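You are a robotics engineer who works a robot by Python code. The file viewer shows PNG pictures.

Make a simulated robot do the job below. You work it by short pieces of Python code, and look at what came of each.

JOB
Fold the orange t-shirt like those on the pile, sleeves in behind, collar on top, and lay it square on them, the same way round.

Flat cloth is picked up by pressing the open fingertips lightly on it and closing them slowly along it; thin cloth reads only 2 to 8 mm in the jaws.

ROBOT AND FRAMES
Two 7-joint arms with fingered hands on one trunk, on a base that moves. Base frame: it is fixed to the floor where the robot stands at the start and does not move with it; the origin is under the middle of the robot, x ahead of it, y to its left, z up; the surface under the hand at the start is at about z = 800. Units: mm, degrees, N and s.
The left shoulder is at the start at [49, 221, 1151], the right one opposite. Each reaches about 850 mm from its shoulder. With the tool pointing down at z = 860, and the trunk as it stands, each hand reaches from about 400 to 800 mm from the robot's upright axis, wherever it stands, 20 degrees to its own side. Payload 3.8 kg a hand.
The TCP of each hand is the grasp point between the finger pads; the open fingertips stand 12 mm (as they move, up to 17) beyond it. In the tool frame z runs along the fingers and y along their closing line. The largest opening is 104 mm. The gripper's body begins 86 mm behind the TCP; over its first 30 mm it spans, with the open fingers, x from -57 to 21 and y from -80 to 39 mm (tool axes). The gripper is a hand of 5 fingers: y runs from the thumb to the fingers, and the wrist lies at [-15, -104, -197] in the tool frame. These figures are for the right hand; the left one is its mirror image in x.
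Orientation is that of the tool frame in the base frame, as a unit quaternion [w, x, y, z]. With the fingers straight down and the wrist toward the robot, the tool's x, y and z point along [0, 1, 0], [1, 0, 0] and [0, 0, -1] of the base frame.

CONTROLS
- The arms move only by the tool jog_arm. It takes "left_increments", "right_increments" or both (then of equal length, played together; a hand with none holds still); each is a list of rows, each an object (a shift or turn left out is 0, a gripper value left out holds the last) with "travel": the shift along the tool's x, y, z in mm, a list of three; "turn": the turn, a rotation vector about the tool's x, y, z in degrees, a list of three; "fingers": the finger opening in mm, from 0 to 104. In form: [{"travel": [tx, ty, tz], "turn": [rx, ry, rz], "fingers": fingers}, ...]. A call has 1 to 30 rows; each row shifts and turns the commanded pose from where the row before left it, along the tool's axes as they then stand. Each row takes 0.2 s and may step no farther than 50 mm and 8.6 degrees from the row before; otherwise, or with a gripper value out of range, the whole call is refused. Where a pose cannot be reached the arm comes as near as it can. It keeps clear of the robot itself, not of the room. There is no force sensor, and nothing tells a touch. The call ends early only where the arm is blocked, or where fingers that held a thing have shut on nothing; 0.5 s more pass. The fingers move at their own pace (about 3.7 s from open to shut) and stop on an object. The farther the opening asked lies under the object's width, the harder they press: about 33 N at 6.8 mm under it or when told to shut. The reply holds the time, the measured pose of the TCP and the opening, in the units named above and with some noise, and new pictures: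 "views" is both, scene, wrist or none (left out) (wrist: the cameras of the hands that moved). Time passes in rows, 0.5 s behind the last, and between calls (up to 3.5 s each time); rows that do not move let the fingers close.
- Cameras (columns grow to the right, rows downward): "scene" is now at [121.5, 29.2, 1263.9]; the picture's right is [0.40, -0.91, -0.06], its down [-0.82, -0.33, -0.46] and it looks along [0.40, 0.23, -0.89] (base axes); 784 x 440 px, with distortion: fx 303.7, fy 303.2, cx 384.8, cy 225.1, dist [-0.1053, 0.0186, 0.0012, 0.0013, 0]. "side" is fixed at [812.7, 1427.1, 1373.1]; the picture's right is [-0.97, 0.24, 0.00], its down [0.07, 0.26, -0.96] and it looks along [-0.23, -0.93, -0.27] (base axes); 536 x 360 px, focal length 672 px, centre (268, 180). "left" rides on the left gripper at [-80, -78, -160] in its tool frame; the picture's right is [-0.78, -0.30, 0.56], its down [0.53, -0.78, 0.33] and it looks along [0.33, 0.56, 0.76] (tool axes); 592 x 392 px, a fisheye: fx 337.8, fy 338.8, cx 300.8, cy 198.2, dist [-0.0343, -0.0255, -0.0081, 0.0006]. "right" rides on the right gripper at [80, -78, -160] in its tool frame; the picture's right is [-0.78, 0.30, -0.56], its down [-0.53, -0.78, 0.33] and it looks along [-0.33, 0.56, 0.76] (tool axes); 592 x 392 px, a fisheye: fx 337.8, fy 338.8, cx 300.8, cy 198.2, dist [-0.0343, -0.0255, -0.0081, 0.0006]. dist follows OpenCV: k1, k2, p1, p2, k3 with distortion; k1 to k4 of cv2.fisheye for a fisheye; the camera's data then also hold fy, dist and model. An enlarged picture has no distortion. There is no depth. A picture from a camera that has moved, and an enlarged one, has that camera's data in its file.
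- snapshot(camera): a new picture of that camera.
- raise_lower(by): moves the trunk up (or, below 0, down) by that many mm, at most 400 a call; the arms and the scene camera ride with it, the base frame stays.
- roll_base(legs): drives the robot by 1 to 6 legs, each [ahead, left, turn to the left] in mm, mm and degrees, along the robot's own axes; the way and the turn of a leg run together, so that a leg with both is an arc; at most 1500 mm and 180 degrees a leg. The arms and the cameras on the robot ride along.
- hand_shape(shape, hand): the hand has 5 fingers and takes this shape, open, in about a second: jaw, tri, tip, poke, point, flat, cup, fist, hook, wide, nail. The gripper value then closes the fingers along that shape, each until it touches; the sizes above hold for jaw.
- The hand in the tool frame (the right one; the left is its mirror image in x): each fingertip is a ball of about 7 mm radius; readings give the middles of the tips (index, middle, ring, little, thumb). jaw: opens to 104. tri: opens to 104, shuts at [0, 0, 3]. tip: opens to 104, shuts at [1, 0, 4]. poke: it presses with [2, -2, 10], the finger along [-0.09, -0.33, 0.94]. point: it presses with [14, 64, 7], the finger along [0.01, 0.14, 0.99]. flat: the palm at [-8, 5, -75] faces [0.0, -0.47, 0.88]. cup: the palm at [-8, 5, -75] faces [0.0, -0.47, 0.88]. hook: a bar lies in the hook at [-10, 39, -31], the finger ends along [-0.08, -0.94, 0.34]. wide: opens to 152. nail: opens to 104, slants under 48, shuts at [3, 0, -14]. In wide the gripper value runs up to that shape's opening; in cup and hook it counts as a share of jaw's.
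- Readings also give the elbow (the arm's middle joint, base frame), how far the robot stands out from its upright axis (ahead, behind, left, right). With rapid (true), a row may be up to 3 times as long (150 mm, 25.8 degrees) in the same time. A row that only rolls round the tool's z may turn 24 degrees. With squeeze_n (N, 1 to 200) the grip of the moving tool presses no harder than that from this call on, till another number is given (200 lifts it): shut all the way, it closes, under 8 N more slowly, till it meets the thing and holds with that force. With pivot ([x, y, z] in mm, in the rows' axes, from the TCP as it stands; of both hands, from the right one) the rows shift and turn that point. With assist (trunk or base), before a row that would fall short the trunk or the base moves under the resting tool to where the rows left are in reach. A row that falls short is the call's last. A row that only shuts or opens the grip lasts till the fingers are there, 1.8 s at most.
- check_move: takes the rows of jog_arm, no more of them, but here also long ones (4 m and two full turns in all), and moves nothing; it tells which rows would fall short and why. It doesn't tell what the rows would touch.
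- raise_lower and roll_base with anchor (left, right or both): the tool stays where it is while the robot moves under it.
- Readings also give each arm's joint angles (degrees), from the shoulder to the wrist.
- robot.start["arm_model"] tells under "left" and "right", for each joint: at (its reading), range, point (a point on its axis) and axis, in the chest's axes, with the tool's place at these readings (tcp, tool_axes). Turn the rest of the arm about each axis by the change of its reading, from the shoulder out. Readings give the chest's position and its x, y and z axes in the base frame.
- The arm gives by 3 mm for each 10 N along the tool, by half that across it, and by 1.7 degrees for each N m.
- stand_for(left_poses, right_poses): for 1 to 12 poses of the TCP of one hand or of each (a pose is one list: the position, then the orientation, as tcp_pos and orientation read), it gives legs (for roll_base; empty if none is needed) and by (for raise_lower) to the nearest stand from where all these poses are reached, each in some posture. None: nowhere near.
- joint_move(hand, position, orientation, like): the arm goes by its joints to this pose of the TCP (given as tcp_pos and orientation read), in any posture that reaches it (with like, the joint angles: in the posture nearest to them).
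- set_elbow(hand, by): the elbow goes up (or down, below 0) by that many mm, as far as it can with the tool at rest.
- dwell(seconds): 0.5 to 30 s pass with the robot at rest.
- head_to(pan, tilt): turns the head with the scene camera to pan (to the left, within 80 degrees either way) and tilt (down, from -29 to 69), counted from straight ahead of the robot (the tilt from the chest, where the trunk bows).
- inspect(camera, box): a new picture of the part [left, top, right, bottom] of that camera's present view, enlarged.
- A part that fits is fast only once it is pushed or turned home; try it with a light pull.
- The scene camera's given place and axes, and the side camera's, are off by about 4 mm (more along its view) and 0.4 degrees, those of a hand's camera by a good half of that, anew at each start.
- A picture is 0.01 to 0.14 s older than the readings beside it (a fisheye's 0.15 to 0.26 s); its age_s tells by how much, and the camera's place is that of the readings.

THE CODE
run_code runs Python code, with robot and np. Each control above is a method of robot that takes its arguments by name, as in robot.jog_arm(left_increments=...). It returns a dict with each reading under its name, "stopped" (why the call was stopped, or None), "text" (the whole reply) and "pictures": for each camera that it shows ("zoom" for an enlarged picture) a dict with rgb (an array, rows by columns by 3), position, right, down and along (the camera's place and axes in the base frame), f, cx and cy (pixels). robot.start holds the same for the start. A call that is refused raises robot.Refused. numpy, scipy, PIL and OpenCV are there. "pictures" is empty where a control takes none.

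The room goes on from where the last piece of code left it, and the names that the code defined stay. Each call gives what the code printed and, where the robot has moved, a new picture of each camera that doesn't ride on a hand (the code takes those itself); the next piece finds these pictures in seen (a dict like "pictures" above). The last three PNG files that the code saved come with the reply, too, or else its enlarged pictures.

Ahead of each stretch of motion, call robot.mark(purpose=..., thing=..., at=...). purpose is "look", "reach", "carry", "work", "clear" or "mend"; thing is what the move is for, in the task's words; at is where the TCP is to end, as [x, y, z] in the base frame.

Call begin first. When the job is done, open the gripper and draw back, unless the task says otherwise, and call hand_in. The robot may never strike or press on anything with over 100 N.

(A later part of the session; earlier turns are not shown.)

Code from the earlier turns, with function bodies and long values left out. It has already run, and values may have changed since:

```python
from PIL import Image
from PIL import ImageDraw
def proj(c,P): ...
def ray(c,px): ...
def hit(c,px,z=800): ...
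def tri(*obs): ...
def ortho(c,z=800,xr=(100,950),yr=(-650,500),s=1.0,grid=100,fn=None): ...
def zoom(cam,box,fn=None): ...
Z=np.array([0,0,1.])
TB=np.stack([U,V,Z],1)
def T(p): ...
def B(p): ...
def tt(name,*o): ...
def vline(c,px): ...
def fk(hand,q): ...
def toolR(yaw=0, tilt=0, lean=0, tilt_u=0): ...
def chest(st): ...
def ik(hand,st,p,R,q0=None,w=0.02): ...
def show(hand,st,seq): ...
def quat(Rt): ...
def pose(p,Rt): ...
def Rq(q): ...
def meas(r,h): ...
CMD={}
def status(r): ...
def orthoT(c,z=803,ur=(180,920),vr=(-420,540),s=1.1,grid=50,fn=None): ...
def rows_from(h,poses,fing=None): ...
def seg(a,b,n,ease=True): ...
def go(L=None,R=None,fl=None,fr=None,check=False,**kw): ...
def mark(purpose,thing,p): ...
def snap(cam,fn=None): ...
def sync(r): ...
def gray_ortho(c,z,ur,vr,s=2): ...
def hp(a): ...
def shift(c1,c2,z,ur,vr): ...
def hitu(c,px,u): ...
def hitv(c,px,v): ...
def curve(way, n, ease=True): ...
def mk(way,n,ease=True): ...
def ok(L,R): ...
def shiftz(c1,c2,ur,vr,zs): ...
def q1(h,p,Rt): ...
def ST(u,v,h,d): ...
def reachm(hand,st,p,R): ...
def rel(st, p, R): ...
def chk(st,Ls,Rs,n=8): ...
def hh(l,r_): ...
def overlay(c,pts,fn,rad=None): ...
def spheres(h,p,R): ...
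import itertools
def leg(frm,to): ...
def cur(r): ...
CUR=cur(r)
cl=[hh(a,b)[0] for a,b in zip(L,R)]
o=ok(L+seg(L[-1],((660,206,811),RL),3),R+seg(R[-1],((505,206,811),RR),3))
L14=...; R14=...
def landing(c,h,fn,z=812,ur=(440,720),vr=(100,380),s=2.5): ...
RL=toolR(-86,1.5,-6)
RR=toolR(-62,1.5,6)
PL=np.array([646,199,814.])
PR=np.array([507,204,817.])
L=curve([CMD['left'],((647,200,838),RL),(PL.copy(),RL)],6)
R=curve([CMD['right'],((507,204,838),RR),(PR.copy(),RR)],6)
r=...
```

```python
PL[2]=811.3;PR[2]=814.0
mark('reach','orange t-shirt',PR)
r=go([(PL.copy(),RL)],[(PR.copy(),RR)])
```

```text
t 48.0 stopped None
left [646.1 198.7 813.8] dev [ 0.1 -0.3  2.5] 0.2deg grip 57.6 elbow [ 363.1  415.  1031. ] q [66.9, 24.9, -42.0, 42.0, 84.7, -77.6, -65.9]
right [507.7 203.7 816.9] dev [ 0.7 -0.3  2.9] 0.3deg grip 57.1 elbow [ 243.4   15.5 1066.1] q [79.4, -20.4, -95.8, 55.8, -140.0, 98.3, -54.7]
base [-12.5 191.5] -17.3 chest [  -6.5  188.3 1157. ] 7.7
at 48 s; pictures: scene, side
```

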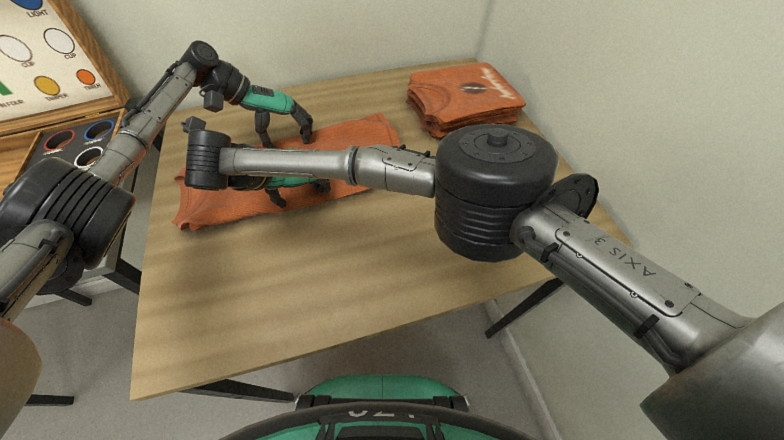

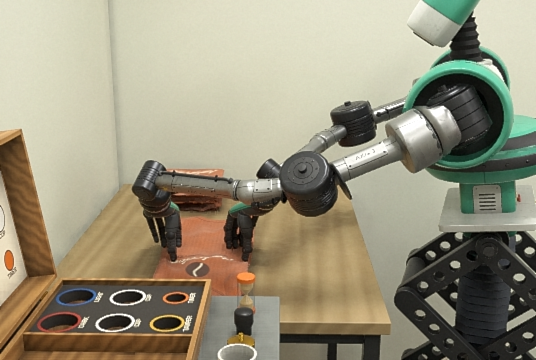

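```python
f=list(np.linspace(54,0,12))+[0,0]
mark('reach','orange t-shirt',PR)
r=go([(PL.copy(),RL)]*len(f),[(PR.copy(),RR)]*len(f),f,f,squeeze_n=20); print(r['left_fingertips'],r['right_fingertips'])
snap('left','a.png');snap('right','b.png');zoom('side',[130,170,290,290],'c.png')
```

```text
t 52.3 stopped None
left [645.8 197.8 813.4] dev [-0.2 -1.2  2.1] 0.1deg grip 11.3 elbow [ 363.   414.9 1029.9] q [66.8, 24.9, -41.9, 42.0, 84.8, -77.5, -65.9]
right [508.2 203.2 816.6] dev [ 1.2 -0.8  2.6] 0.3deg grip 12.1 elbow [ 243.4   14.5 1066.2] q [79.5, -20.3, -95.7, 55.8, -140.0, 98.3, -54.8]
base [-12.5 191.5] -17.3 chest [  -6.2  188.1 1156.8] 7.8
[[-5.6, 14.9, 4.5], [11.5, 13.3, 3.1], [27.2, 9.0, 0.1], [41.8, 9.1, -12.0], [-2.4, -3.4, -0.1]] [[4.9, 14.0, 4.5], [-10.6, 12.6, 2.5], [-26.6, 8.8, -0.7], [-42.8, 10.9, -11.9], [1.7, -4.4, 0.3]]
at 52 s; pictures: scene, side, a.png, b.png, c.png
```

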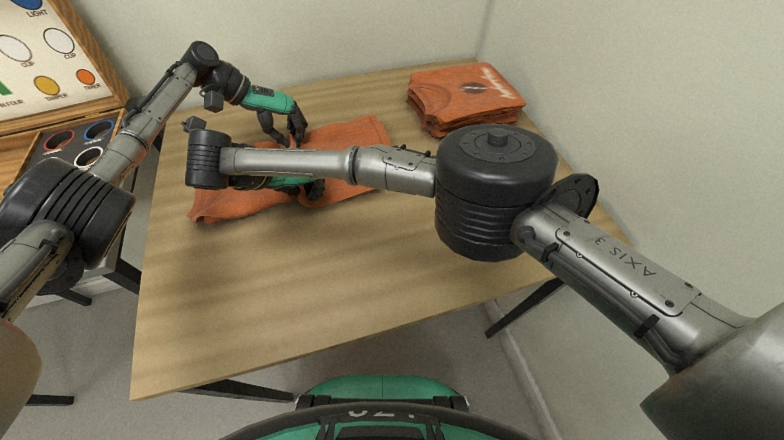

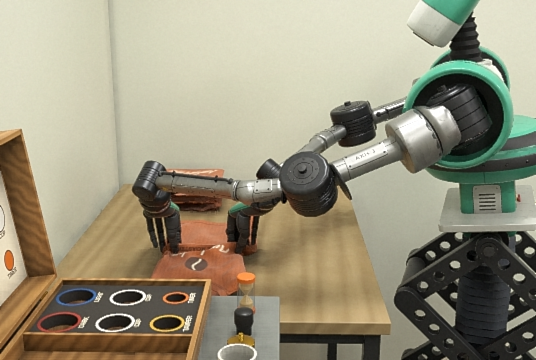

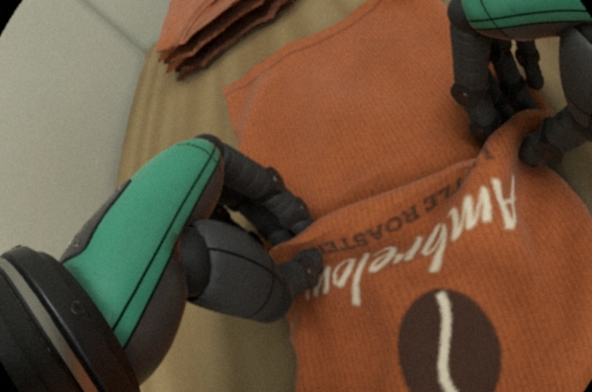

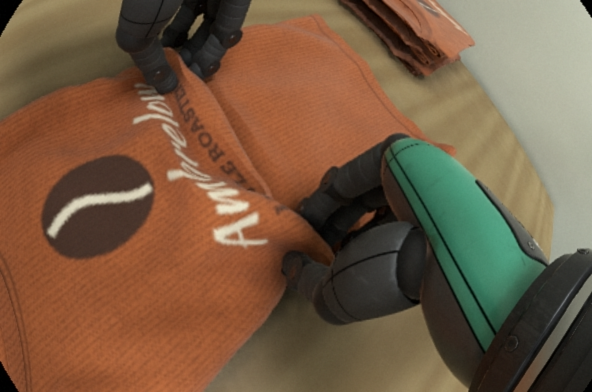

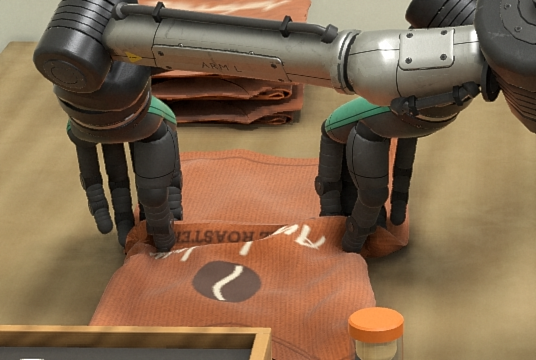

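```python
L=seg(CMD['left'],((655,180,950),toolR(-84,5,-6)),8);R=seg(CMD['right'],((510,185,953),toolR(-62,5,6)),8)
o=ok(L,R);print([hh(a,b)[0] for a,b in zip(L,R)],o)
if 'every' in o:
    mark('work','orange t-shirt',(510,185,953))
    r=go(L,R);print(r['left_fingertips'],r['right_fingertips'])
    snap('left','a.png');snap('right','b.png');zoom('side',[120,140,300,290],'c.png')
```

```text
[21, 22, 23, 24, 25, 26, 27, 27] every row is in reach
t 54.4 stopped None
left [655.6 179.1 950.1] dev [ 0.6 -0.9  0.1] 0.2deg grip 8.5 elbow [ 377.1  421.  1071.9] q [75.3, 26.7, -38.4, 50.0, 85.2, -85.5, -53.6]
right [511.  184.8 953.3] dev [ 1.  -0.2  0.3] 0.3deg grip 10.1 elbow [ 258.5  -10.5 1148. ] q [96.9, -16.1, -91.7, 66.5, -127.9, 108.5, -56.9]
base [-12.5 191.6] -17.3 chest [  -5.7  188.1 1158.1] 7.7
[[-7.4, 14.8, 5.0], [11.2, 12.3, 4.0], [27.7, 6.3, 1.2], [41.6, 8.6, -11.6], [-2.2, -4.7, -0.1]] [[6.6, 13.7, 3.7], [-10.9, 11.6, 4.9], [-27.9, 8.1, 0.9], [-42.3, 8.8, -11.8], [1.7, -4.4, 0.3]]
at 55 s; pictures: scene, side, a.png, b.png, c.png
```

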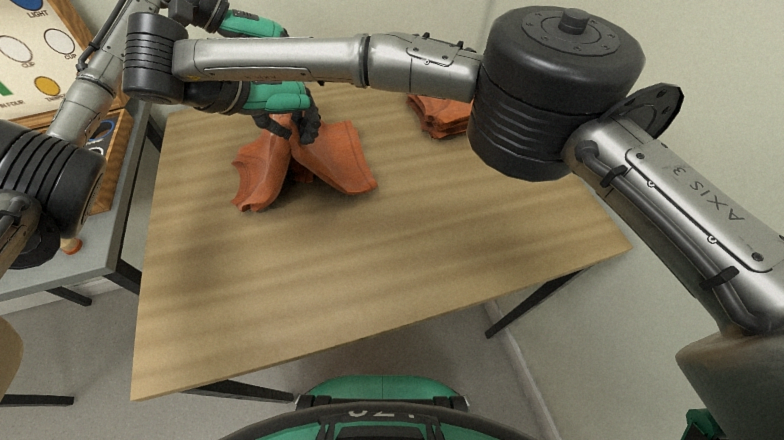

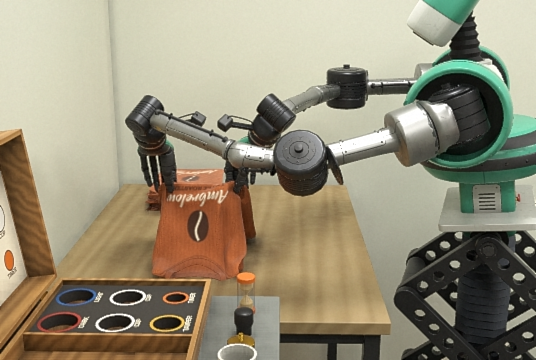

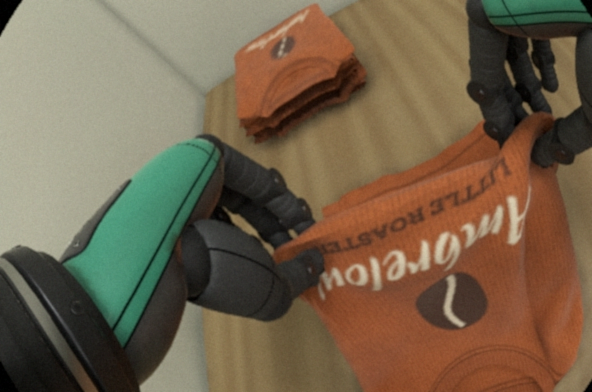

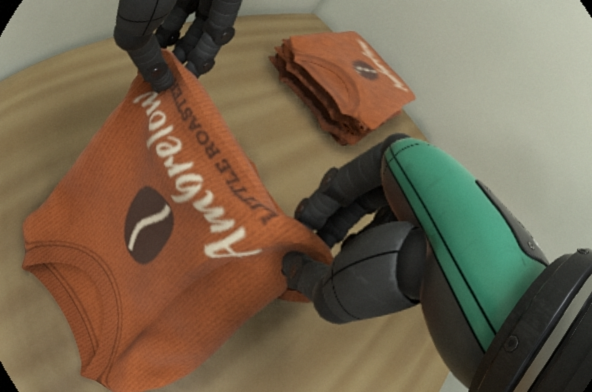

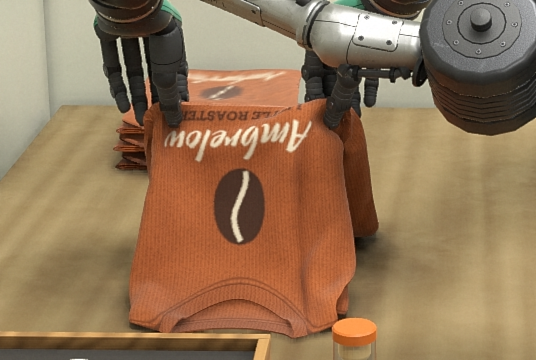

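```python
zoom('scene',[215,95,395,220],'a.png')
```

```text
at 55 s; pictures: a.png
```

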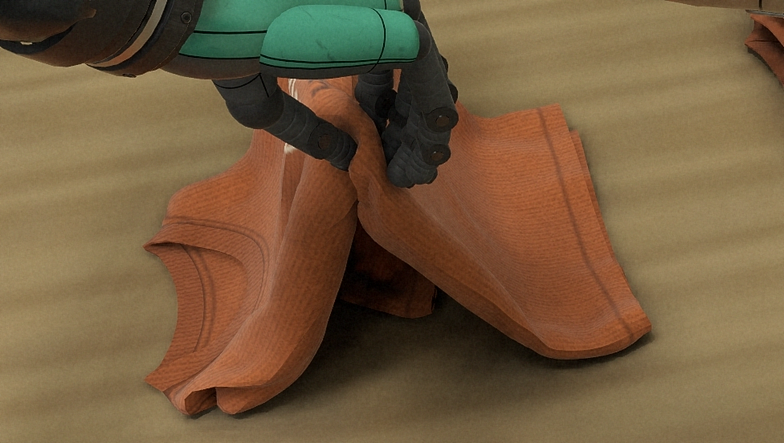

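```python
QL=r['left_joint angles'];QR=r['right_joint angles']
def elbows(hand,st,p,R):
    # feasible elbow places on the swivel circle (shoulder limit + wrist bend limit)
    s=1 if hand=='left' else -1
    c,C=chest(st); sh=c+C@np.array([39.6,221.1*s,0]); w=np.array(p)+R@np.array([15*s,-104,-197.])
    b=np.linalg.norm(w-sh)
    if b>612: return b,np.zeros((0,3))
    a=(w-sh)/b; x=(294**2-329**2+b*b)/(2*b); off=np.sqrt(294**2-x*x)
    e1=np.cross(a,Z);e1/=np.linalg.norm(e1);e1*=-s;e2=np.cross(a,e1);e2*=np.sign(e2[2])
    ph=np.radians(np.arange(-85,70,5))[:,None]; E=sh+a*x+off*(np.cos(ph)*e1+np.sin(ph)*e2)
    j2=np.degrees(np.arcsin(((E-sh)@C[:,1])*s/294))
    ax=R@np.array([0,.7071,.7071]); j6=np.degrees(np.arccos((w-E)@ax/329))
    return b,E[(j2>-19)&(j6<110)]
UF,UN=737,592
res=[]
for (u,v,h,d) in itertools.product((-10,15),(-20,10,40,70),(-22,-26,-30,-34,-38),(-100,-150,-200)):
    st=ST(u,v,h,d); best=None
    for yl,tl,yr,tr in itertools.product((-75,-65,-55),(5,15,25),(-65,-55,-45),(5,15)):
        l=((UF,-312,890),toolR(yl,tl,-6)); r_=((UN,-312,890),toolR(yr,tr,8))
        a=reachm('left',st,*l)
        if a>605: continue
        b,E=elbows('right',st,*r_)
        if len(E)==0: continue
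        cl=hh(l,r_)[0]
        if cl<15: continue
        cost=(yl+86)+(yr+65)+1.0*(tl+tr)+max(0,-295-E[:,1].min())*1.5
        if best is None or cost<best[0]:
            b2,E2=elbows('right',st,(UN,-75,1070),toolR(-40,22,8))
            best=(round(cost),(u,v,h,d),(yl,tl,yr,tr),round(a),round(b),'elbow v',round(E[:,1].min()),round(E[:,1].max()),'clear',cl,'start',round(b2),len(E2))
    if best: res.append(best)
for x in sorted(res)[:25]: print(x)
```

```text
(68, (-10, 70, -38, -150), (-75, 25, -65, 5), 605, 574, 'elbow v', -313, -242, 'clear', 18, 'start', 571, 0)
(82, (15, 70, -38, -100), (-75, 25, -65, 5), 601, 560, 'elbow v', -322, -243, 'clear', 18, 'start', 540, 0)
(85, (-10, 40, -38, -100), (-65, 15, -65, 15), 604, 568, 'elbow v', -318, -272, 'clear', 23, 'start', 572, 0)
(86, (-10, 70, -38, -200), (-75, 25, -65, 5), 591, 569, 'elbow v', -325, -250, 'clear', 18, 'start', 584, 0)
(93, (-10, 70, -38, -100), (-55, 15, -55, 5), 604, 573, 'elbow v', -316, -245, 'clear', 20, 'start', 562, 0)
(94, (-10, 10, -38, -100), (-75, 25, -65, 5), 594, 582, 'elbow v', -331, -310, 'clear', 18, 'start', 582, 0)
(96, (-10, 40, -38, -150), (-55, 5, -65, 5), 602, 573, 'elbow v', -332, -279, 'clear', 20, 'start', 580, 0)
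(106, (15, 70, -38, -150), (-75, 25, -65, 5), 583, 550, 'elbow v', -338, -253, 'clear', 18, 'start', 549, 0)
(107, (-10, -20, -38, -100), (-65, 5, -65, 5), 599, 582, 'elbow v', -346, -342, 'clear', 22, 'start', 594, 0)
(111, (-10, 10, -38, -150), (-65, 5, -65, 5), 601, 572, 'elbow v', -348, -304, 'clear', 22, 'start', 591, 0)
(111, (15, 40, -38, -100), (-55, 5, -65, 5), 595, 558, 'elbow v', -341, -261, 'clear', 20, 'start', 549, 0)
(113, (-10, 40, -38, -200), (-55, 5, -65, 5), 594, 568, 'elbow v', -343, -268, 'clear', 20, 'start', 594, 0)
(122, (-10, -20, -38, -150), (-75, 5, -65, 5), 604, 573, 'elbow v', -362, -347, 'clear', 18, 'start', 604, 0)
(122, (15, 70, -38, -200), (-55, 5, -65, 5), 592, 545, 'elbow v', -349, -260, 'clear', 20, 'start', 564, 0)
(124, (15, 40, -38, -150), (-65, 5, -65, 5), 596, 548, 'elbow v', -357, -271, 'clear', 22, 'start', 559, 0)
(125, (-10, 40, -34, -150), (-75, 25, -65, 5), 604, 556, 'elbow v', -351, -269, 'clear', 18, 'start', 567, 0)
(126, (-10, 10, -38, -200), (-65, 5, -65, 5), 593, 568, 'elbow v', -358, -305, 'clear', 22, 'start', 606, 0)
(127, (15, 10, -38, -100), (-65, 5, -65, 5), 593, 557, 'elbow v', -359, -299, 'clear', 22, 'start', 560, 0)
(128, (15, 40, -38, -200), (-75, 5, -65, 5), 605, 544, 'elbow v', -367, -278, 'clear', 18, 'start', 574, 0)
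(131, (15, 70, -34, -150), (-75, 25, -65, 5), 598, 533, 'elbow v', -355, -238, 'clear', 18, 'start', 535, 13)
(132, (-10, 70, -34, -100), (-55, 25, -55, 5), 595, 556, 'elbow v', -336, -222, 'clear', 16, 'start', 549, 3)
(136, (-10, -20, -38, -200), (-75, 5, -65, 5), 596, 570, 'elbow v', -372, -344, 'clear', 18, 'start', 618, 0)
(136, (-10, 10, -34, -100), (-65, 15, -65, 15), 603, 553, 'elbow v', -352, -291, 'clear', 23, 'start', 570, 0)
(137, (15, 40, -34, -100), (-75, 25, -65, 5), 600, 541, 'elbow v', -359, -258, 'clear', 18, 'start', 536, 0)
(139, (15, -20, -38, -100), (-75, 5, -65, 5), 596, 557, 'elbow v', -374, -334, 'clear', 18, 'start', 573, 0)
at 55 s; pictures: none, as the robot has not moved
```

```python
L=curve([CMD['left'],((660,178,1020),toolR(-82,9,-6)),((690,178,1078),toolR(-78,14,-6))],9);R=curve([CMD['right'],((515,178,1023),toolR(-56,11,6)),((545,174,1081),toolR(-48,16,6))],9)
o=ok(L,R);print([hh(a,b)[0] for a,b in zip(L,R)],o)
if 'every' in o:
    mark('carry','orange t-shirt',(545,174,1081))
    r=go(L,R);print(r['left_fingertips'],r['right_fingertips'])
    L15=snap('left');R15=snap('right','b.png');zs15=zoom('side',[100,80,320,290],'c.png');zc15=zoom('scene',[180,0,440,200],'a.png')
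```

```text
[30, 33, 36, 40, 45, 49, 52, 56, 58] every row is in reach
t 57.1 stopped None
left [ 689.6  177.6 1078. ] dev [-0.4 -0.4  0. ] 0.3deg grip 8.5 elbow [ 390.   406.7 1135.9] q [89.7, 24.4, -35.7, 39.1, 88.2, -86.8, -50.4]
right [ 545.8  174.6 1080.9] dev [ 0.8  0.6 -0.1] 0.2deg grip 9.5 elbow [ 250.4  -18.7 1228. ] q [114.2, -13.8, -91.8, 68.1, -125.4, 103.7, -73.0]
base [-12.5 191.6] -17.3 chest [  -4.9  188.6 1156.1] 7.9
[[-7.4, 14.8, 5.0], [11.2, 12.3, 4.0], [27.7, 6.3, 1.2], [41.6, 8.6, -11.6], [-1.5, -2.6, -0.2]] [[6.1, 14.9, 4.1], [-10.9, 11.6, 4.9], [-28.3, 6.4, 1.3], [-42.3, 8.8, -11.8], [1.9, -3.8, -0.2]]
at 58 s; pictures: scene, side, b.png, c.png, a.png
```

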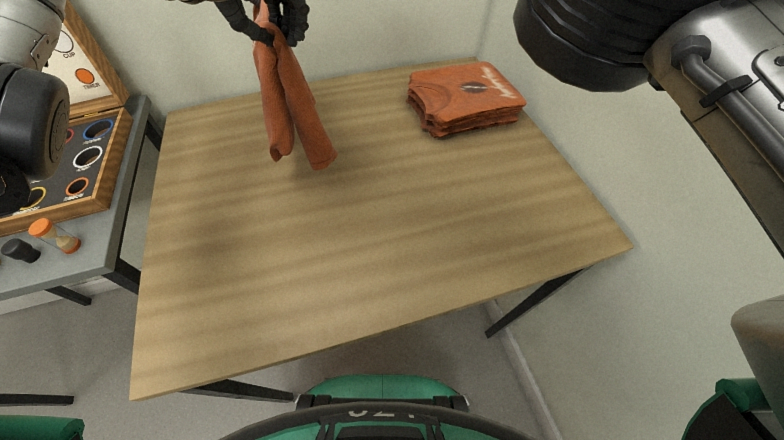

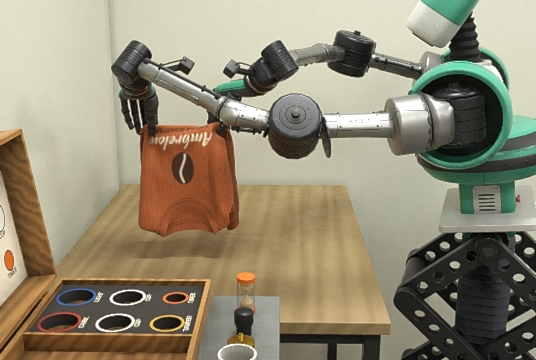

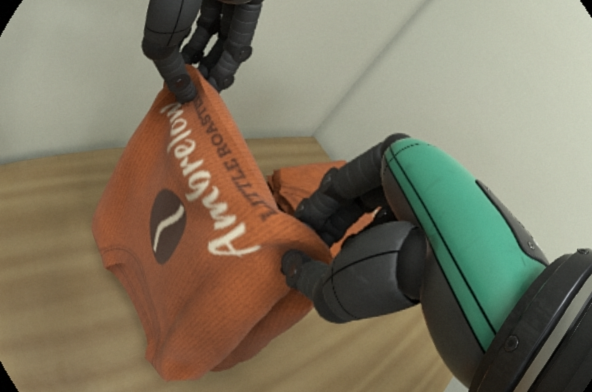

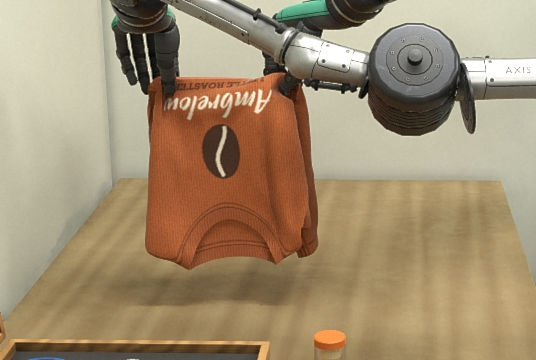

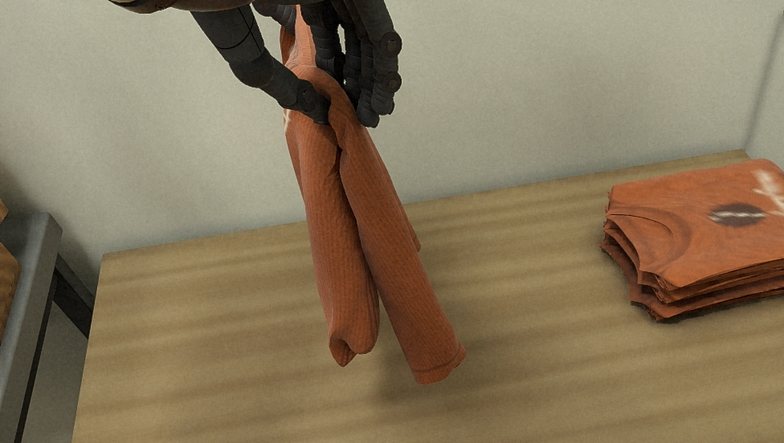

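```python
tt('near hem bottom',(zs15,(303,257)),(zc15,(422,382)))
tt('near hem outer',(zs15,(318,244)),(zc15,(466,352)))
tt('near shoulder bottom',(zs15,(296,255)),(zc15,(345,366)))
tt('near collar tip',(zs15,(275,264)),(R15,(146,356)))
tt('far collar tip',(zs15,(190,270)),(R15,(105,268)))
tt('far shoulder',(zs15,(146,248)),(R15,(93,225)))
tt('bean',(zs15,(221,151)),(R15,(168,226)))
print('far hem',[hitu(zc15,(420,250),u) for u in (690,720)])
for px in [(150,80),(220,76),(290,70),(147,150),(311,150)]: print(px,hitv(zs15,px,178))
```

```text
near hem bottom [548.8  19.8 849.5] [525.  161.2 849.5] [2.6, 2.6]
near hem outer [530.  -20.2 863.5] [517.2 117.7 863.5] [11.5, 11.5]
near shoulder bottom [571.4  78.8 878. ] [531.5 224.  878. ] [1.2, 1.2]
near collar tip [596.1  75.2 865.9] [556.3 226.9 865.9] [0.8, 0.8]
far collar tip [701.6  49.6 858.3] [664.9 229.5 858.3] [0.5, 0.5]
far shoulder [749.3  40.3 885.8] [713.3 232.9 885.8] [5.2, 5.2]
bean [ 654.6   32.2 1005.7] [ 624.   200.5 1005.7] [0.3, 0.3]
far hem [array([690. , 129.6, 869.8]), array([720. , 128.5, 849. ])]
(150, 80) [ 713.4  178.  1091.2]
(220, 76) [ 625.5  178.  1096.6]
(290, 70) [ 537.9  178.  1104.5]
(147, 150) [ 721.9  178.  1000.8]
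(311, 150) [ 513.1  178.  1001.8]
at 58 s; pictures: none, as the robot has not moved
```

```python
QL=r['left_joint angles'];QR=r['right_joint angles']
UF,UN=737,593
def LP(v,z,y,t): return (np.array([UF,v,z-2.]),toolR(y,t,-6))
def RP(v,z,y,t): return (np.array([UN,v,z+1.]),toolR(y,t,7))
WAY=[(LP(-70,1102,-72,20),RP(-70,1102,-40,20)),(LP(-130,1076,-70,20),RP(-130,1076,-44,20)),(LP(-190,1045,-68,20),RP(-190,1045,-48,18)),(LP(-250,985,-66,16),RP(-250,985,-56,12)),(LP(-305,900,-66,10),RP(-305,900,-62,6))]
def evalst(st,idx):
    ql,qr=QL,QR
    for i in idx:
        l,r_=WAY[i]
        ql,e1,el1,_=ik('left',st,*l,ql);qr,e2,el2,_=ik('right',st,*r_,qr); b,E=elbows('right',st,*r_)
        print('  ',i,'L %.0f err %.0f'%(reachm('left',st,*l),e1),'R %.0f err %.0f'%(b,e2),qr.round(0),'elb',el2.round(0),'nfeas',len(E),'hh',hh(l,r_)[0])
for st,idx in [(ST(-12,60,-27,0),[0,1,2]),(ST(-12,60,-27,-150),[0,1,2,3]),(ST(10,50,-38,-150),[2,3,4]),(ST(20,60,-38,-170),[2,3,4]),(ST(0,40,-39,-150),[2,3,4])]:
    print(st);evalst(st,idx)
```

```text
(-12, 60, -27, 1156.0, 10.0, 7.8)
   0 L 611 err 0 R 546 err 0 [ 115.   -8.  -93.   69. -130.   85.  -88.] elb [ 206. -223. 1232.] nfeas 17 hh 69
   1 L 619 err 0 R 534 err 0 [ 112.   -1.  -95.   73. -132.   84.  -85.] elb [ 198. -259. 1221.] nfeas 24 hh 59
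   2 L 633 err 8 R 532 err 0 [ 110.    5.  -97.   74. -132.   82.  -84.] elb [ 189. -288. 1207.] nfeas 27 hh 45
(-12, 60, -27, 1003.0, 67.0, 16.8)
   0 L 606 err 0 R 562 err 0 [ 137.  -10.  -78.   62. -123.   96.  -99.] elb [ 233. -223. 1137.] nfeas 14 hh 69
   1 L 605 err 0 R 540 err 0 [ 133.   -2.  -81.   71. -125.   97.  -96.] elb [ 229. -269. 1124.] nfeas 21 hh 59
   2 L 609 err 0 R 527 err 0 [ 129.    6.  -83.   76. -126.   96.  -95.] elb [ 221. -308. 1108.] nfeas 25 hh 45
   3 L 625 err 2 R 527 err 0 [ 124.   11.  -85.   76. -126.   97.  -91.] elb [ 217. -336. 1079.] nfeas 28 hh 25
(10, 50, -38, 1003.0, 67.0, 16.8)
   2 L 551 err 0 R 550 err 0 [ 131.   -9.  -81.   67. -125.   93.  -97.] elb [ 205. -290. 1111.] nfeas 16 hh 45
   3 L 562 err 0 R 550 err 0 [ 124.   -4.  -84.   67. -125.   93.  -93.] elb [ 204. -317. 1083.] nfeas 21 hh 25
   4 L 590 err 0 R 552 err 0 [ 116.    0.  -87.   66. -126.   90.  -90.] elb [ 201. -344. 1042.] nfeas 25 hh 14
(20, 60, -38, 982.6, 74.6, 18.0)
   2 L 547 err 0 R 543 err 0 [ 133.   -6.  -78.   70. -124.   95.  -98.] elb [ 213. -294. 1098.] nfeas 18 hh 45
   3 L 557 err 0 R 542 err 0 [ 127.   -2.  -81.   70. -124.   96.  -94.] elb [ 211. -322. 1070.] nfeas 22 hh 25
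   4 L 583 err 0 R 541 err 0 [ 119.    3.  -85.   71. -125.   92.  -90.] elb [ 206. -351. 1028.] nfeas 26 hh 14
(0, 40, -39, 1003.0, 67.0, 16.8)
   2 L 553 err 0 R 564 err 0 [ 131.  -14.  -81.   61. -125.   91.  -98.] elb [ 198. -280. 1110.] nfeas 3 hh 45
   3 L 563 err 0 R 565 err 0 [ 125.   -9.  -84.   61. -125.   92.  -94.] elb [ 199. -308. 1083.] nfeas 15 hh 25
   4 L 589 err 0 R 566 err 0 [ 117.   -5.  -87.   61. -125.   88.  -91.] elb [ 197. -335. 1042.] nfeas 22 hh 14
at 58 s; pictures: none, as the robot has not moved
```

```python
res=[]
for (u,v,h,d) in itertools.product((0,20),(70,90,110,130),(-40,-43,-46,-49),(-130,-170)):
    st=ST(u,v,h,d); best=None
    for yl,tl,yr,tr in itertools.product((-80,-72,-64),(0,8,16),(-70,-62,-54),(0,8,16)):
        l=LP(-305,900,yl,tl); r_=RP(-305,900,yr,tr)
        a=reachm('left',st,*l)
        if a>603: continue
        b,E=elbows('right',st,*r_)
        if len(E)<5 or E[:,1].min()<-305: continue
        cl=hh(l,r_)[0]
        if cl<14: continue
        cost=(yl+86)+abs(yr+62)+1.5*(tl+tr)
        if best is None or cost<best[0]:
            sw=[(vv,len(elbows('right',st,*RP(vv,zz,-45,20))[1])) for vv,zz in ((-160,1062),(-190,1045),(-220,1018))]
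            best=(round(cost),(u,v,h,d),(yl,tl,yr,tr),round(a),round(b),'elbow v',round(E[:,1].min()),len(E),'clear',cl,'switch',sw)
    if best: res.append(best)
for x in sorted(res)[:20]: print(x)
```

```text
(14, (20, 70, -46, -170), (-72, 0, -62, 0), 601, 588, 'elbow v', -298, 9, 'clear', 20, 'switch', [(-160, 0), (-190, 0), (-220, 14)])
(22, (20, 90, -46, -170), (-64, 0, -62, 0), 601, 591, 'elbow v', -283, 12, 'clear', 26, 'switch', [(-160, 0), (-190, 9), (-220, 17)])
(26, (20, 70, -46, -130), (-80, 8, -54, 0), 601, 585, 'elbow v', -302, 15, 'clear', 24, 'switch', [(-160, 0), (-190, 2), (-220, 14)])
(30, (0, 70, -43, -170), (-80, 16, -62, 0), 601, 595, 'elbow v', -289, 10, 'clear', 16, 'switch', [(-160, 0), (-190, 0), (-220, 15)])
(30, (20, 70, -43, -170), (-64, 0, -70, 0), 600, 585, 'elbow v', -299, 15, 'clear', 17, 'switch', [(-160, 0), (-190, 14), (-220, 19)])
(30, (20, 90, -46, -130), (-80, 16, -62, 0), 595, 595, 'elbow v', -271, 9, 'clear', 16, 'switch', [(-160, 0), (-190, 11), (-220, 18)])
(30, (20, 90, -43, -170), (-80, 16, -62, 0), 595, 578, 'elbow v', -302, 22, 'clear', 16, 'switch', [(-160, 10), (-190, 17), (-220, 21)])
(30, (20, 110, -46, -170), (-80, 16, -62, 0), 596, 594, 'elbow v', -267, 15, 'clear', 16, 'switch', [(-160, 0), (-190, 14), (-220, 19)])
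(34, (20, 70, -49, -130), (-72, 0, -54, 8), 598, 577, 'elbow v', -300, 9, 'clear', 55, 'switch', [(-160, 0), (-190, 0), (-220, 0)])
(34, (20, 90, -49, -170), (-72, 0, -54, 8), 602, 575, 'elbow v', -297, 14, 'clear', 55, 'switch', [(-160, 0), (-190, 0), (-220, 8)])
(38, (20, 90, -49, -130), (-80, 8, -54, 8), 602, 579, 'elbow v', -285, 13, 'clear', 40, 'switch', [(-160, 0), (-190, 0), (-220, 10)])
(38, (20, 130, -49, -170), (-72, 8, -62, 8), 602, 591, 'elbow v', -247, 8, 'clear', 22, 'switch', [(-160, 0), (-190, 7), (-220, 16)])
(42, (0, 70, -43, -130), (-64, 8, -54, 0), 598, 592, 'elbow v', -294, 17, 'clear', 15, 'switch', [(-160, 0), (-190, 5), (-220, 16)])
(42, (0, 90, -43, -170), (-64, 8, -54, 0), 601, 590, 'elbow v', -291, 20, 'clear', 15, 'switch', [(-160, 0), (-190, 11), (-220, 19)])
(42, (20, 90, -43, -130), (-64, 8, -54, 0), 594, 576, 'elbow v', -304, 25, 'clear', 15, 'switch', [(-160, 12), (-190, 19), (-220, 22)])
(42, (20, 110, -49, -170), (-64, 0, -54, 8), 603, 578, 'elbow v', -282, 16, 'clear', 58, 'switch', [(-160, 0), (-190, 0), (-220, 13)])
(42, (20, 110, -46, -130), (-64, 8, -54, 0), 595, 592, 'elbow v', -269, 19, 'clear', 15, 'switch', [(-160, 6), (-190, 15), (-220, 21)])
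(42, (20, 110, -43, -170), (-64, 8, -54, 0), 598, 575, 'elbow v', -300, 26, 'clear', 15, 'switch', [(-160, 15), (-190, 19), (-220, 22)])
(42, (20, 130, -46, -170), (-64, 8, -54, 0), 599, 592, 'elbow v', -264, 22, 'clear', 15, 'switch', [(-160, 10), (-190, 18), (-220, 21)])
(46, (0, 70, -46, -130), (-72, 8, -54, 8), 602, 584, 'elbow v', -293, 11, 'clear', 35, 'switch', [(-160, 0), (-190, 0), (-220, 2)])
at 58 s; pictures: none, as the robot has not moved
```

```python
stA=(20,92,-31)
PRE=(LP(-68,1102,-72,20),RP(-68,1102,-40,20))
l=rel(stA,*PRE[0]);r_=rel(stA,*PRE[1]);print(l[0],r_[0])
for d in (0,-80,-165):
    st=ST(*CUR,d); print(d,round(reachm('left',st,*l)),round(elbows('right',st,*r_)[0]),len(elbows('right',st,*r_)[1]))
WAY=[PRE,(LP(-130,1076,-70,20),RP(-130,1076,-42,20)),(LP(-210,1035,-68,18),RP(-210,1035,-46,18))]
evalst(ST(*stA,-165),[0,1,2])
L=seg(CMD['left'],l,6);R=seg(CMD['right'],r_,6)
o=ok(L,R);print([hh(a,b)[0] for a,b in zip(L,R)],o)
if 'every' in o:
    mark('carry','orange t-shirt',r_[0])
    r=go(L,R)
    r=robot.raise_lower(by=-165,anchor='both');status(r);print(r['text'])
    zoom('side',[100,60,536,360],'a.png')
```

```text
[ 722.   206.1 1100. ] [ 582.1  171.9 1103. ]
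0 574 520 21
-80 567 524 20
-165 575 544 17
   0 L 575 err 0 R 544 err 0 [ 138.   -7.  -75.   69. -122.   98. -100.] elb [ 242. -224. 1128.] nfeas 17 hh 69
   1 L 576 err 0 R 520 err 0 [ 134.    2.  -77.   78. -124.   97.  -99.] elb [ 232. -274. 1112.] nfeas 22 hh 63
   2 L 593 err 0 R 502 err 0 [ 129.   13.  -80.   84. -126.   95.  -99.] elb [ 214. -323. 1086.] nfeas 26 hh 52
[59, 60, 63, 65, 67, 69] every row is in reach
t 59.8 stopped None
left [ 721.6  205.2 1099. ] dev [-0.4 -0.8 -1. ] 0.4deg grip 8.3 elbow [ 380.5  453.  1107.2] q [82.3, 33.0, -32.4, 55.6, 83.4, -73.6, -31.4]
right [ 583.4  171.6 1102.3] dev [ 1.3 -0.3 -0.7] 0.2deg grip 9.4 elbow [ 245.7  -70.7 1236. ] q [115.2, -3.7, -92.2, 77.1, -129.7, 84.5, -86.4]
base [-12.5 191.6] -17.3 chest [  -4.9  188.3 1156.1] 7.9
t 63.4 stopped None
left [ 721.9  205.6 1100.8] dev [-0.1 -0.4  0.8] 0.1deg grip 8.3 elbow [ 446.4  428.1 1010.1] q [118.9, 32.1, -31.7, 54.2, 81.7, -90.6, -19.0]
right [ 582.4  171.8 1103.7] dev [ 0.3 -0.2  0.7] 0.3deg grip 9.4 elbow [ 280.4  -57.3 1114.8] q [144.5, -8.5, -72.4, 66.7, -122.9, 99.9, -102.0]
base [-12.6 191.6] -17.3 chest [ 63.7 167.1 972.6] 22.7
clock: 63.4
left_tcp_pos: [750.5, 11.8, 1100.8]
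left_orientation: [0.18, 0.974, 0.134, -0.025]
left_grip_width: 8.3
left_shape: jaw
left_fingertips: [[-6.2, 14.0, 5.2], [11.2, 12.6, 4.1], [27.7, 6.3, 1.2], [41.6, 8.6, -11.6], [-0.9, -3.1, 0.1]]
left_joint angles: [118.9, 32.1, -31.7, 54.2, 81.7, -90.6, -19.0]
left_elbow: [542.0, 298.0, 1010.1]
right_tcp_pos: [607.0, 15.2, 1103.7]
right_orientation: [0.135, 0.891, 0.414, 0.127]
right_grip_width: 9.4
right_shape: jaw
right_fingertips: [[6.1, 14.9, 4.1], [-10.9, 11.6, 4.9], [-28.3, 6.4, 1.3], [-42.3, 8.8, -11.8], [3.4, -3.1, 0.1]]
right_joint angles: [144.5, -8.5, -72.4, 66.7, -122.9, 99.9, -102.0]
right_elbow: [256.0, -127.9, 1114.8]
trunk travel left (down, up): [-64.0, 392.0]
robot x, y, heading: [37.4, 188.3, -32.3]
stands out: [750.0, 370.0, 430.0, 340.0]
chest position: [104.8, 144.9, 972.6]
chest axes: [[0.7809, -0.4915, -0.3855], [0.5326, 0.8464, -0.0001], [0.3263, -0.2052, 0.9227]]
head pan, tilt: [0.1, 50.1]
at 64 s; pictures: scene, side, a.png
```

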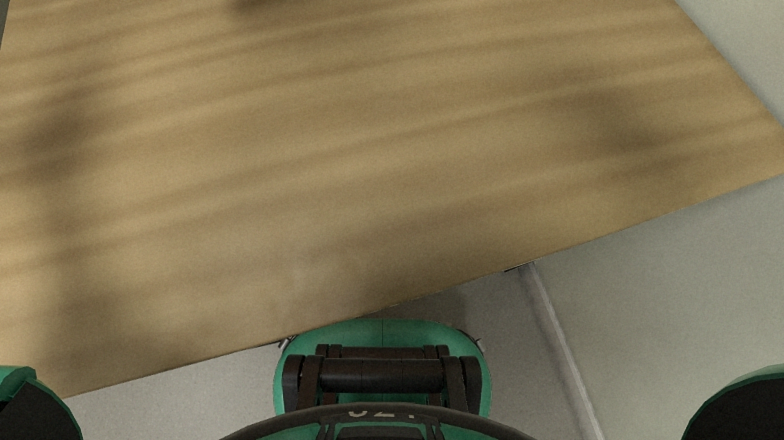

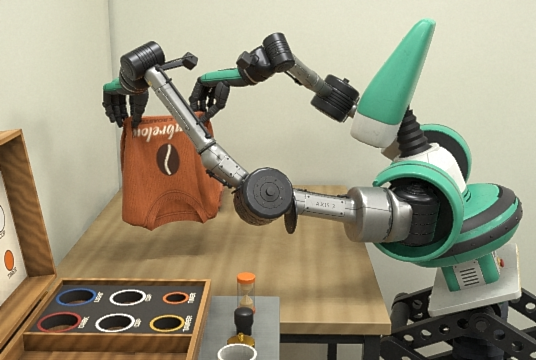

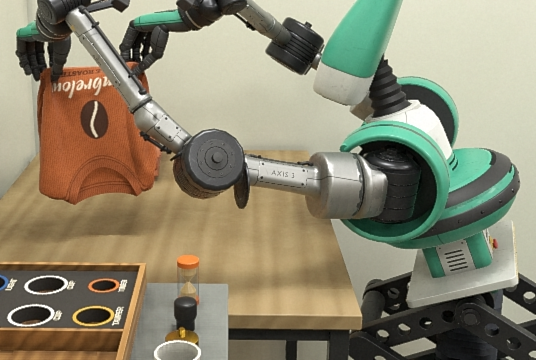

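```python
S16=seen['scene'];SD16=seen['side']
def hity(c,px,y):
    h=np.radians(CUR[2]);lat=np.array([-np.sin(h),np.cos(h),0]);fw=np.array([np.cos(h),np.sin(h),0]);o=np.array([CUR[0],CUR[1],0])
    d=TB.T@ray(c,px);p=TB.T@c['position']-o;q=p+d*(y-p@lat)/(d@lat);return round(q@fw),round(q@lat),round(q[2])
print('scissor front',[hity(S16,(284,362),y) for y in (115,130,145)],hity(SD16,(395,298),-110))
QL=r['left_joint angles'];QR=r['right_joint angles']
def ST2(u,v,h): return (u,v,h,972.6,80,22.7)
def run(st,way,qs=None):
    ql,qr=qs or (QL,QR)
    for l,r_ in way:
        ql,e1,el1,_=ik('left',st,*l,ql);qr,e2,el2,_=ik('right',st,*r_,qr); b,E=elbows('right',st,*r_)
        print('  v%.0f'%r_[0][1],'L %.0f e%.0f'%(reachm('left',st,*l),e1),'R %.0f e%.0f'%(b,e2),qr.round(0),'elb',el2.round(0),'worst',E[:,1].min().round() if len(E) else None,len(E),'hh',hh(l,r_)[0])
    return ql,qr
W=[PRE,(LP(-125,1076,-72,18),RP(-125,1076,-48,12)),(LP(-200,1045,-70,16),RP(-200,1045,-56,6)),(LP(-200,1045,-70,16),RP(-200,1045,-50,10)),(LP(-260,980,-72,10),RP(-260,980,-56,5)),(LP(-305,900,-72,4),RP(-305,900,-60,2))]
for a,b in [((20,92,-31),(20,92,-45)),((20,100,-33),(20,90,-44))]:
    print(a);qs=run(ST2(*a),W[:4]);print(b);run(ST2(*b),W[2:],qs)
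```

```text
scissor front [(179, 115, 682), (172, 130, 634), (166, 145, 587)] (177, -110, 626)
(20, 92, -31)
  v-68 L 579 e0 R 550 e0 [ 144.   -8.  -72.   67. -123.  100. -102.] elb [ 246. -220. 1115.] worst -220.0 16 hh 69
  v-125 L 587 e0 R 556 e0 [ 141.   -5.  -73.   65. -120.  104. -101.] elb [ 247. -242. 1102.] worst -242.0 20 hh 40
  v-200 L 603 e0 R 557 e0 [ 137.    2.  -74.   64. -120.  105. -100.] elb [ 242. -278. 1084.] worst -278.0 24 hh 15
  v-200 L 603 e0 R 539 e0 [ 136.    6.  -74.   71. -121.  101. -102.] elb [ 234. -296. 1079.] worst -296.0 25 hh 32
(20, 92, -45)
  v-200 L 560 e0 R 610 e4 [ 149.  -21.  -90.   39.  -98.   88. -108.] elb [ 189. -203. 1113.] worst None 0 hh 15
  v-200 L 560 e0 R 591 e0 [ 149.  -16.  -90.   48.  -99.   84. -108.] elb [ 179. -224. 1118.] worst None 0 hh 32
  v-260 L 583 e0 R 586 e0 [ 142.  -11.  -94.   51. -100.   82. -104.] elb [ 182. -259. 1092.] worst -268.0 10 hh 21
  v-305 L 603 e0 R 579 e0 [ 134.   -7.  -99.   54. -103.   78. -100.] elb [ 182. -289. 1059.] worst -298.0 19 hh 19
(20, 100, -33)
  v-68 L 576 e0 R 555 e0 [ 144.  -10.  -72.   65. -123.   98. -103.] elb [ 238. -212. 1114.] worst -212.0 15 hh 69
  v-125 L 584 e0 R 562 e0 [ 141.   -7.  -73.   62. -120.  102. -103.] elb [ 239. -233. 1102.] worst -233.0 19 hh 40
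  v-200 L 600 e0 R 564 e0 [ 137.   -0.  -74.   61. -120.  103. -102.] elb [ 235. -267. 1084.] worst -267.0 23 hh 15
  v-200 L 600 e0 R 546 e0 [ 136.    4.  -74.   69. -121.  100. -104.] elb [ 227. -285. 1080.] worst -285.0 24 hh 32
(20, 90, -44)
  v-200 L 562 e0 R 606 e0 [ 147.  -21.  -85.   38. -103.   91. -108.] elb [ 197. -205. 1106.] worst None 0 hh 15
  v-200 L 562 e0 R 588 e0 [ 146.  -15.  -85.   50. -105.   87. -107.] elb [ 186. -234. 1111.] worst None 0 hh 32
  v-260 L 585 e0 R 582 e0 [ 139.  -10.  -89.   53. -106.   85. -104.] elb [ 187. -270. 1083.] worst -275.0 14 hh 21
  v-305 L 606 e0 R 575 e0 [ 131.   -5.  -94.   56. -109.   82.  -99.] elb [ 185. -301. 1048.] worst -305.0 21 hh 19
at 64 s; pictures: none, as the robot has not moved
```

```python
stA=(20,96,-32)
mark('carry','orange t-shirt',(593,-68,1103))
robot.head_to(pan=8,tilt=8)
lg=leg(CUR,stA);print(lg)
r=robot.roll_base(legs=[lg]); sync(r); status(r); CUR=cur(r); print([l for l in r['text'].split('\n') if 'bump' in l or 'stop' in l])
S17=r['pictures']['scene'];L17=snap('left','a.png');R17=snap('right','b.png');zs17=zoom('side',[100,70,300,240],'c.png')
```

```text
[69.6732105168136, -73.59689358258882, -14.700000000000003]
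t 67.2 stopped None
left [ 734.5  -75.8 1099.6] dev [0. 0. 0.] 0.0deg grip 8.3 elbow [ 522.6  209.4 1010. ] q [118.8, 32.1, -31.7, 54.3, 81.7, -90.5, -19.0]
right [ 591.2  -73.2 1103. ] dev [0. 0. 0.] 0.0deg grip 9.4 elbow [ 241.2 -220.1 1115.1] q [144.4, -8.5, -72.4, 66.7, -122.9, 99.8, -102.0]
base [16.8 89.7] -31.6 chest [ 87.3  52.1 972.8] 22.7
[]
at 70 s; pictures: scene, side, a.png, b.png, c.png
```

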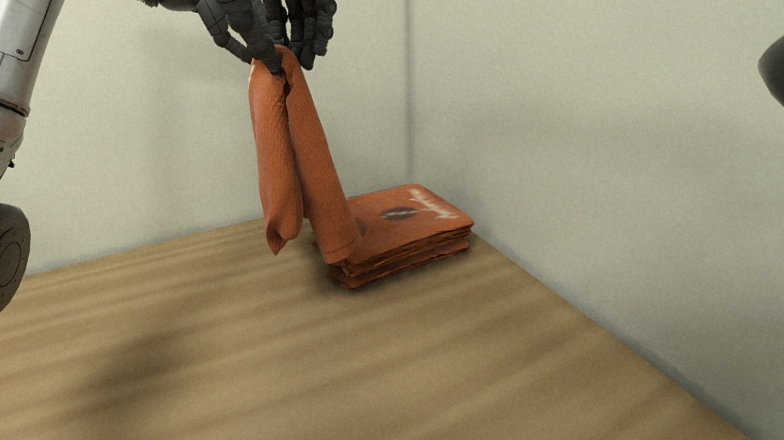

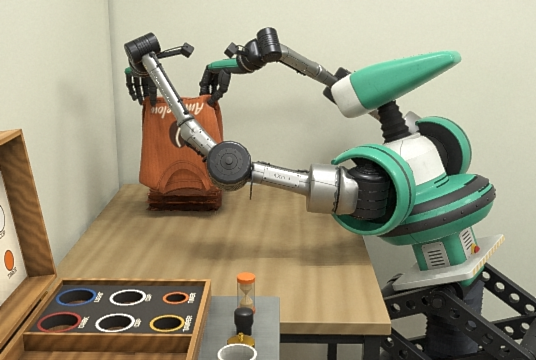

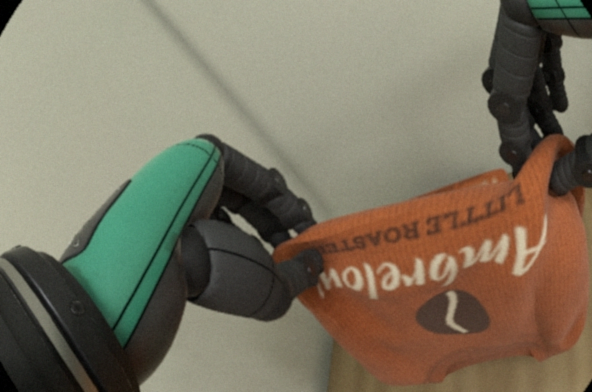

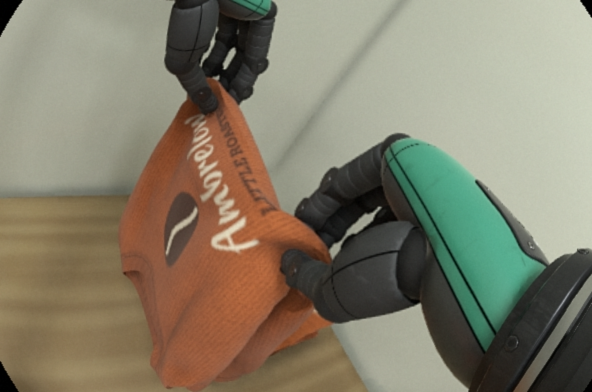

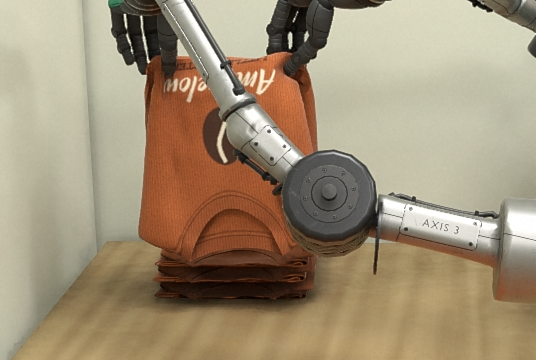

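```python
zc17=zoom('scene',[240,150,490,300],'a.png');zs17b=zoom('side',[130,150,240,225],'b.png')
print('pile bean',T(hit(S17,(398,213),856)))
def draw(c,pts,fn):
    I=Image.fromarray(c['rgb']);d=ImageDraw.Draw(I)
    for p in pts:
        uv=proj(c,B(p));d.ellipse([uv[0]-3,uv[1]-3,uv[0]+3,uv[1]+3],outline=(0,255,255))
    I.save(fn)
PILE=[(717,-93.6,850),(611.6,-95,851),(761.5,-118,858),(568,-121,856),(667,-239,856),(764,-328,858),(584,-332.5,857),(614,-89.5,810),(719.5,-89,809)]
draw(zc17,PILE,'a.png');draw(zs17b,PILE,'b.png')
```

```text
pile bean [ 671.3 -236.   856. ]
at 70 s; pictures: a.png, b.png
```

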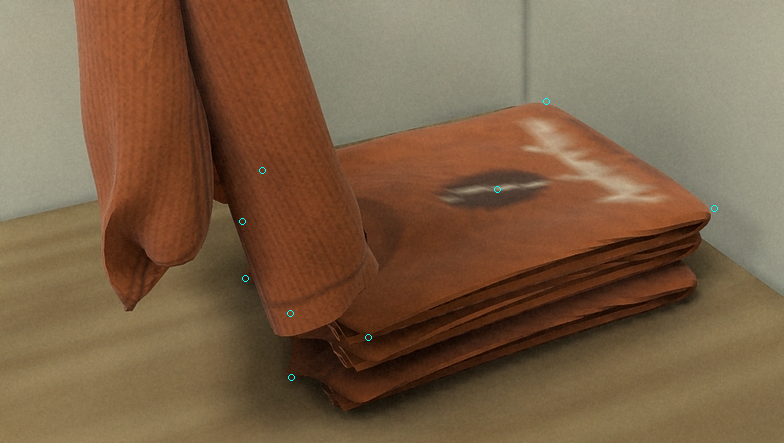

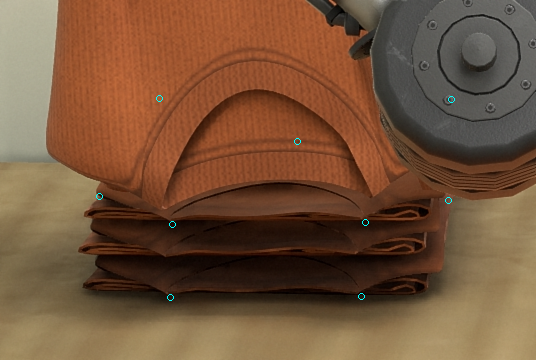

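```python
print(hitu(zc17,(290,335),570),hitu(zc17,(378,265),570))
UF,UN=736,592
def LP(v,z,y,t): return (np.array([UF,v-3,z]),toolR(y,t,-6))
def RP(v,z,y,t): return (np.array([UN,v,z-5.]),toolR(y,t,7))
W1=[(-80,1084,-72,20,-40,19),(-110,1075,-72,19,-43,16),(-155,1066,-71,18,-46,13)]
W2=[(-205,1043,-70,18,-48,12)]
def mk2(W,n):
    return curve([CMD['left']]+[LP(v,z,a,b) for v,z,a,b,c,d in W],n),curve([CMD['right']]+[RP(v,z,c,d) for v,z,a,b,c,d in W],n)
print(ok(*mk2(W1+W2,12)))
L,R=mk2(W1,8);o=ok(L,R);print(o,[hh(a,b)[0] for a,b in zip(L,R)])
if 'every' in o:
    mark('carry','orange t-shirt',R[-1][0])
    r=go(L,R)
    zoom('scene',[240,40,520,300],'a.png');zoom('side',[100,70,300,240],'b.png')
```

```text
[570.  -86.  869.2] [ 570.  -130.2  892.4]
every row is in reach
every row is in reach [69, 69, 66, 60, 54, 50, 47, 44]
t 72.4 stopped None
left [ 735.1 -158.6 1066.5] dev [-0.9 -0.6  0.5] 0.4deg grip 8.3 elbow [ 516.8  161.4 1011. ] q [118.8, 22.9, -36.3, 48.3, 76.3, -83.7, -17.0]
right [ 592.9 -156.3 1060.4] dev [ 0.9 -1.3 -0.6] 0.2deg grip 9.2 elbow [ 218.4 -270.5 1117.8] q [145.3, 2.6, -83.6, 71.0, -110.4, 94.3, -99.1]
base [16.7 89.8] -31.6 chest [ 87.3  51.6 972.7] 22.7
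at 73 s; pictures: scene, side, a.png, b.png
```

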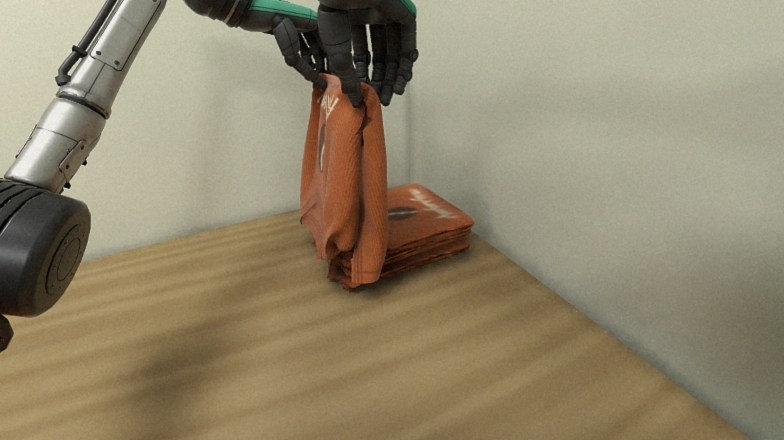

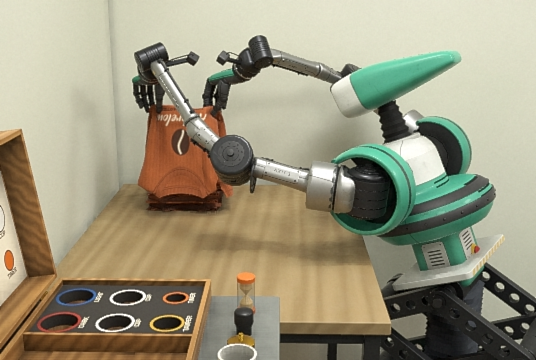

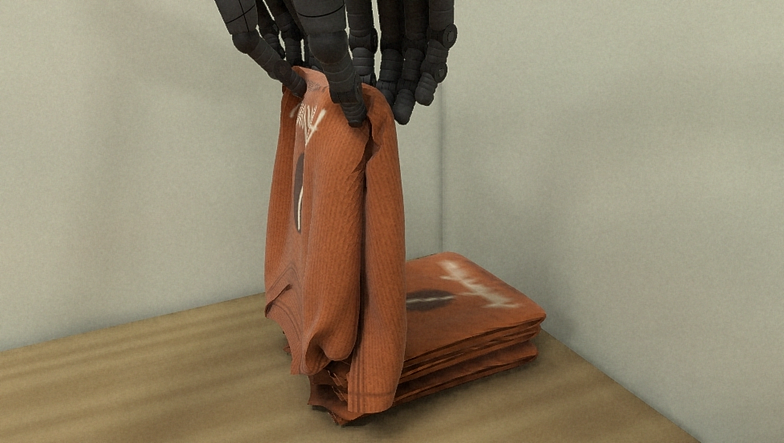

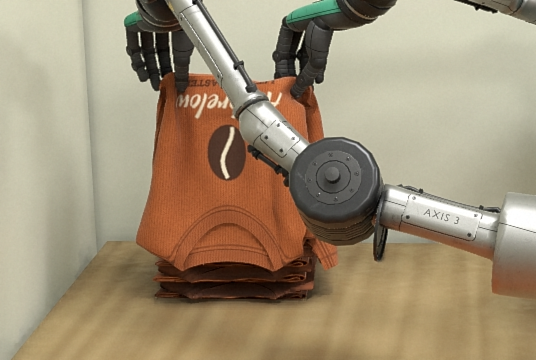

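```python
S18=seen['scene'];SD18=seen['side']
zc18=zoom('scene',[280,170,440,300],'a.png');zs18=zoom('side',[130,150,250,230],'b.png');R18=snap('right','c.png');L18=snap('left')
```

```text
at 73 s; pictures: a.png, b.png, c.png
```

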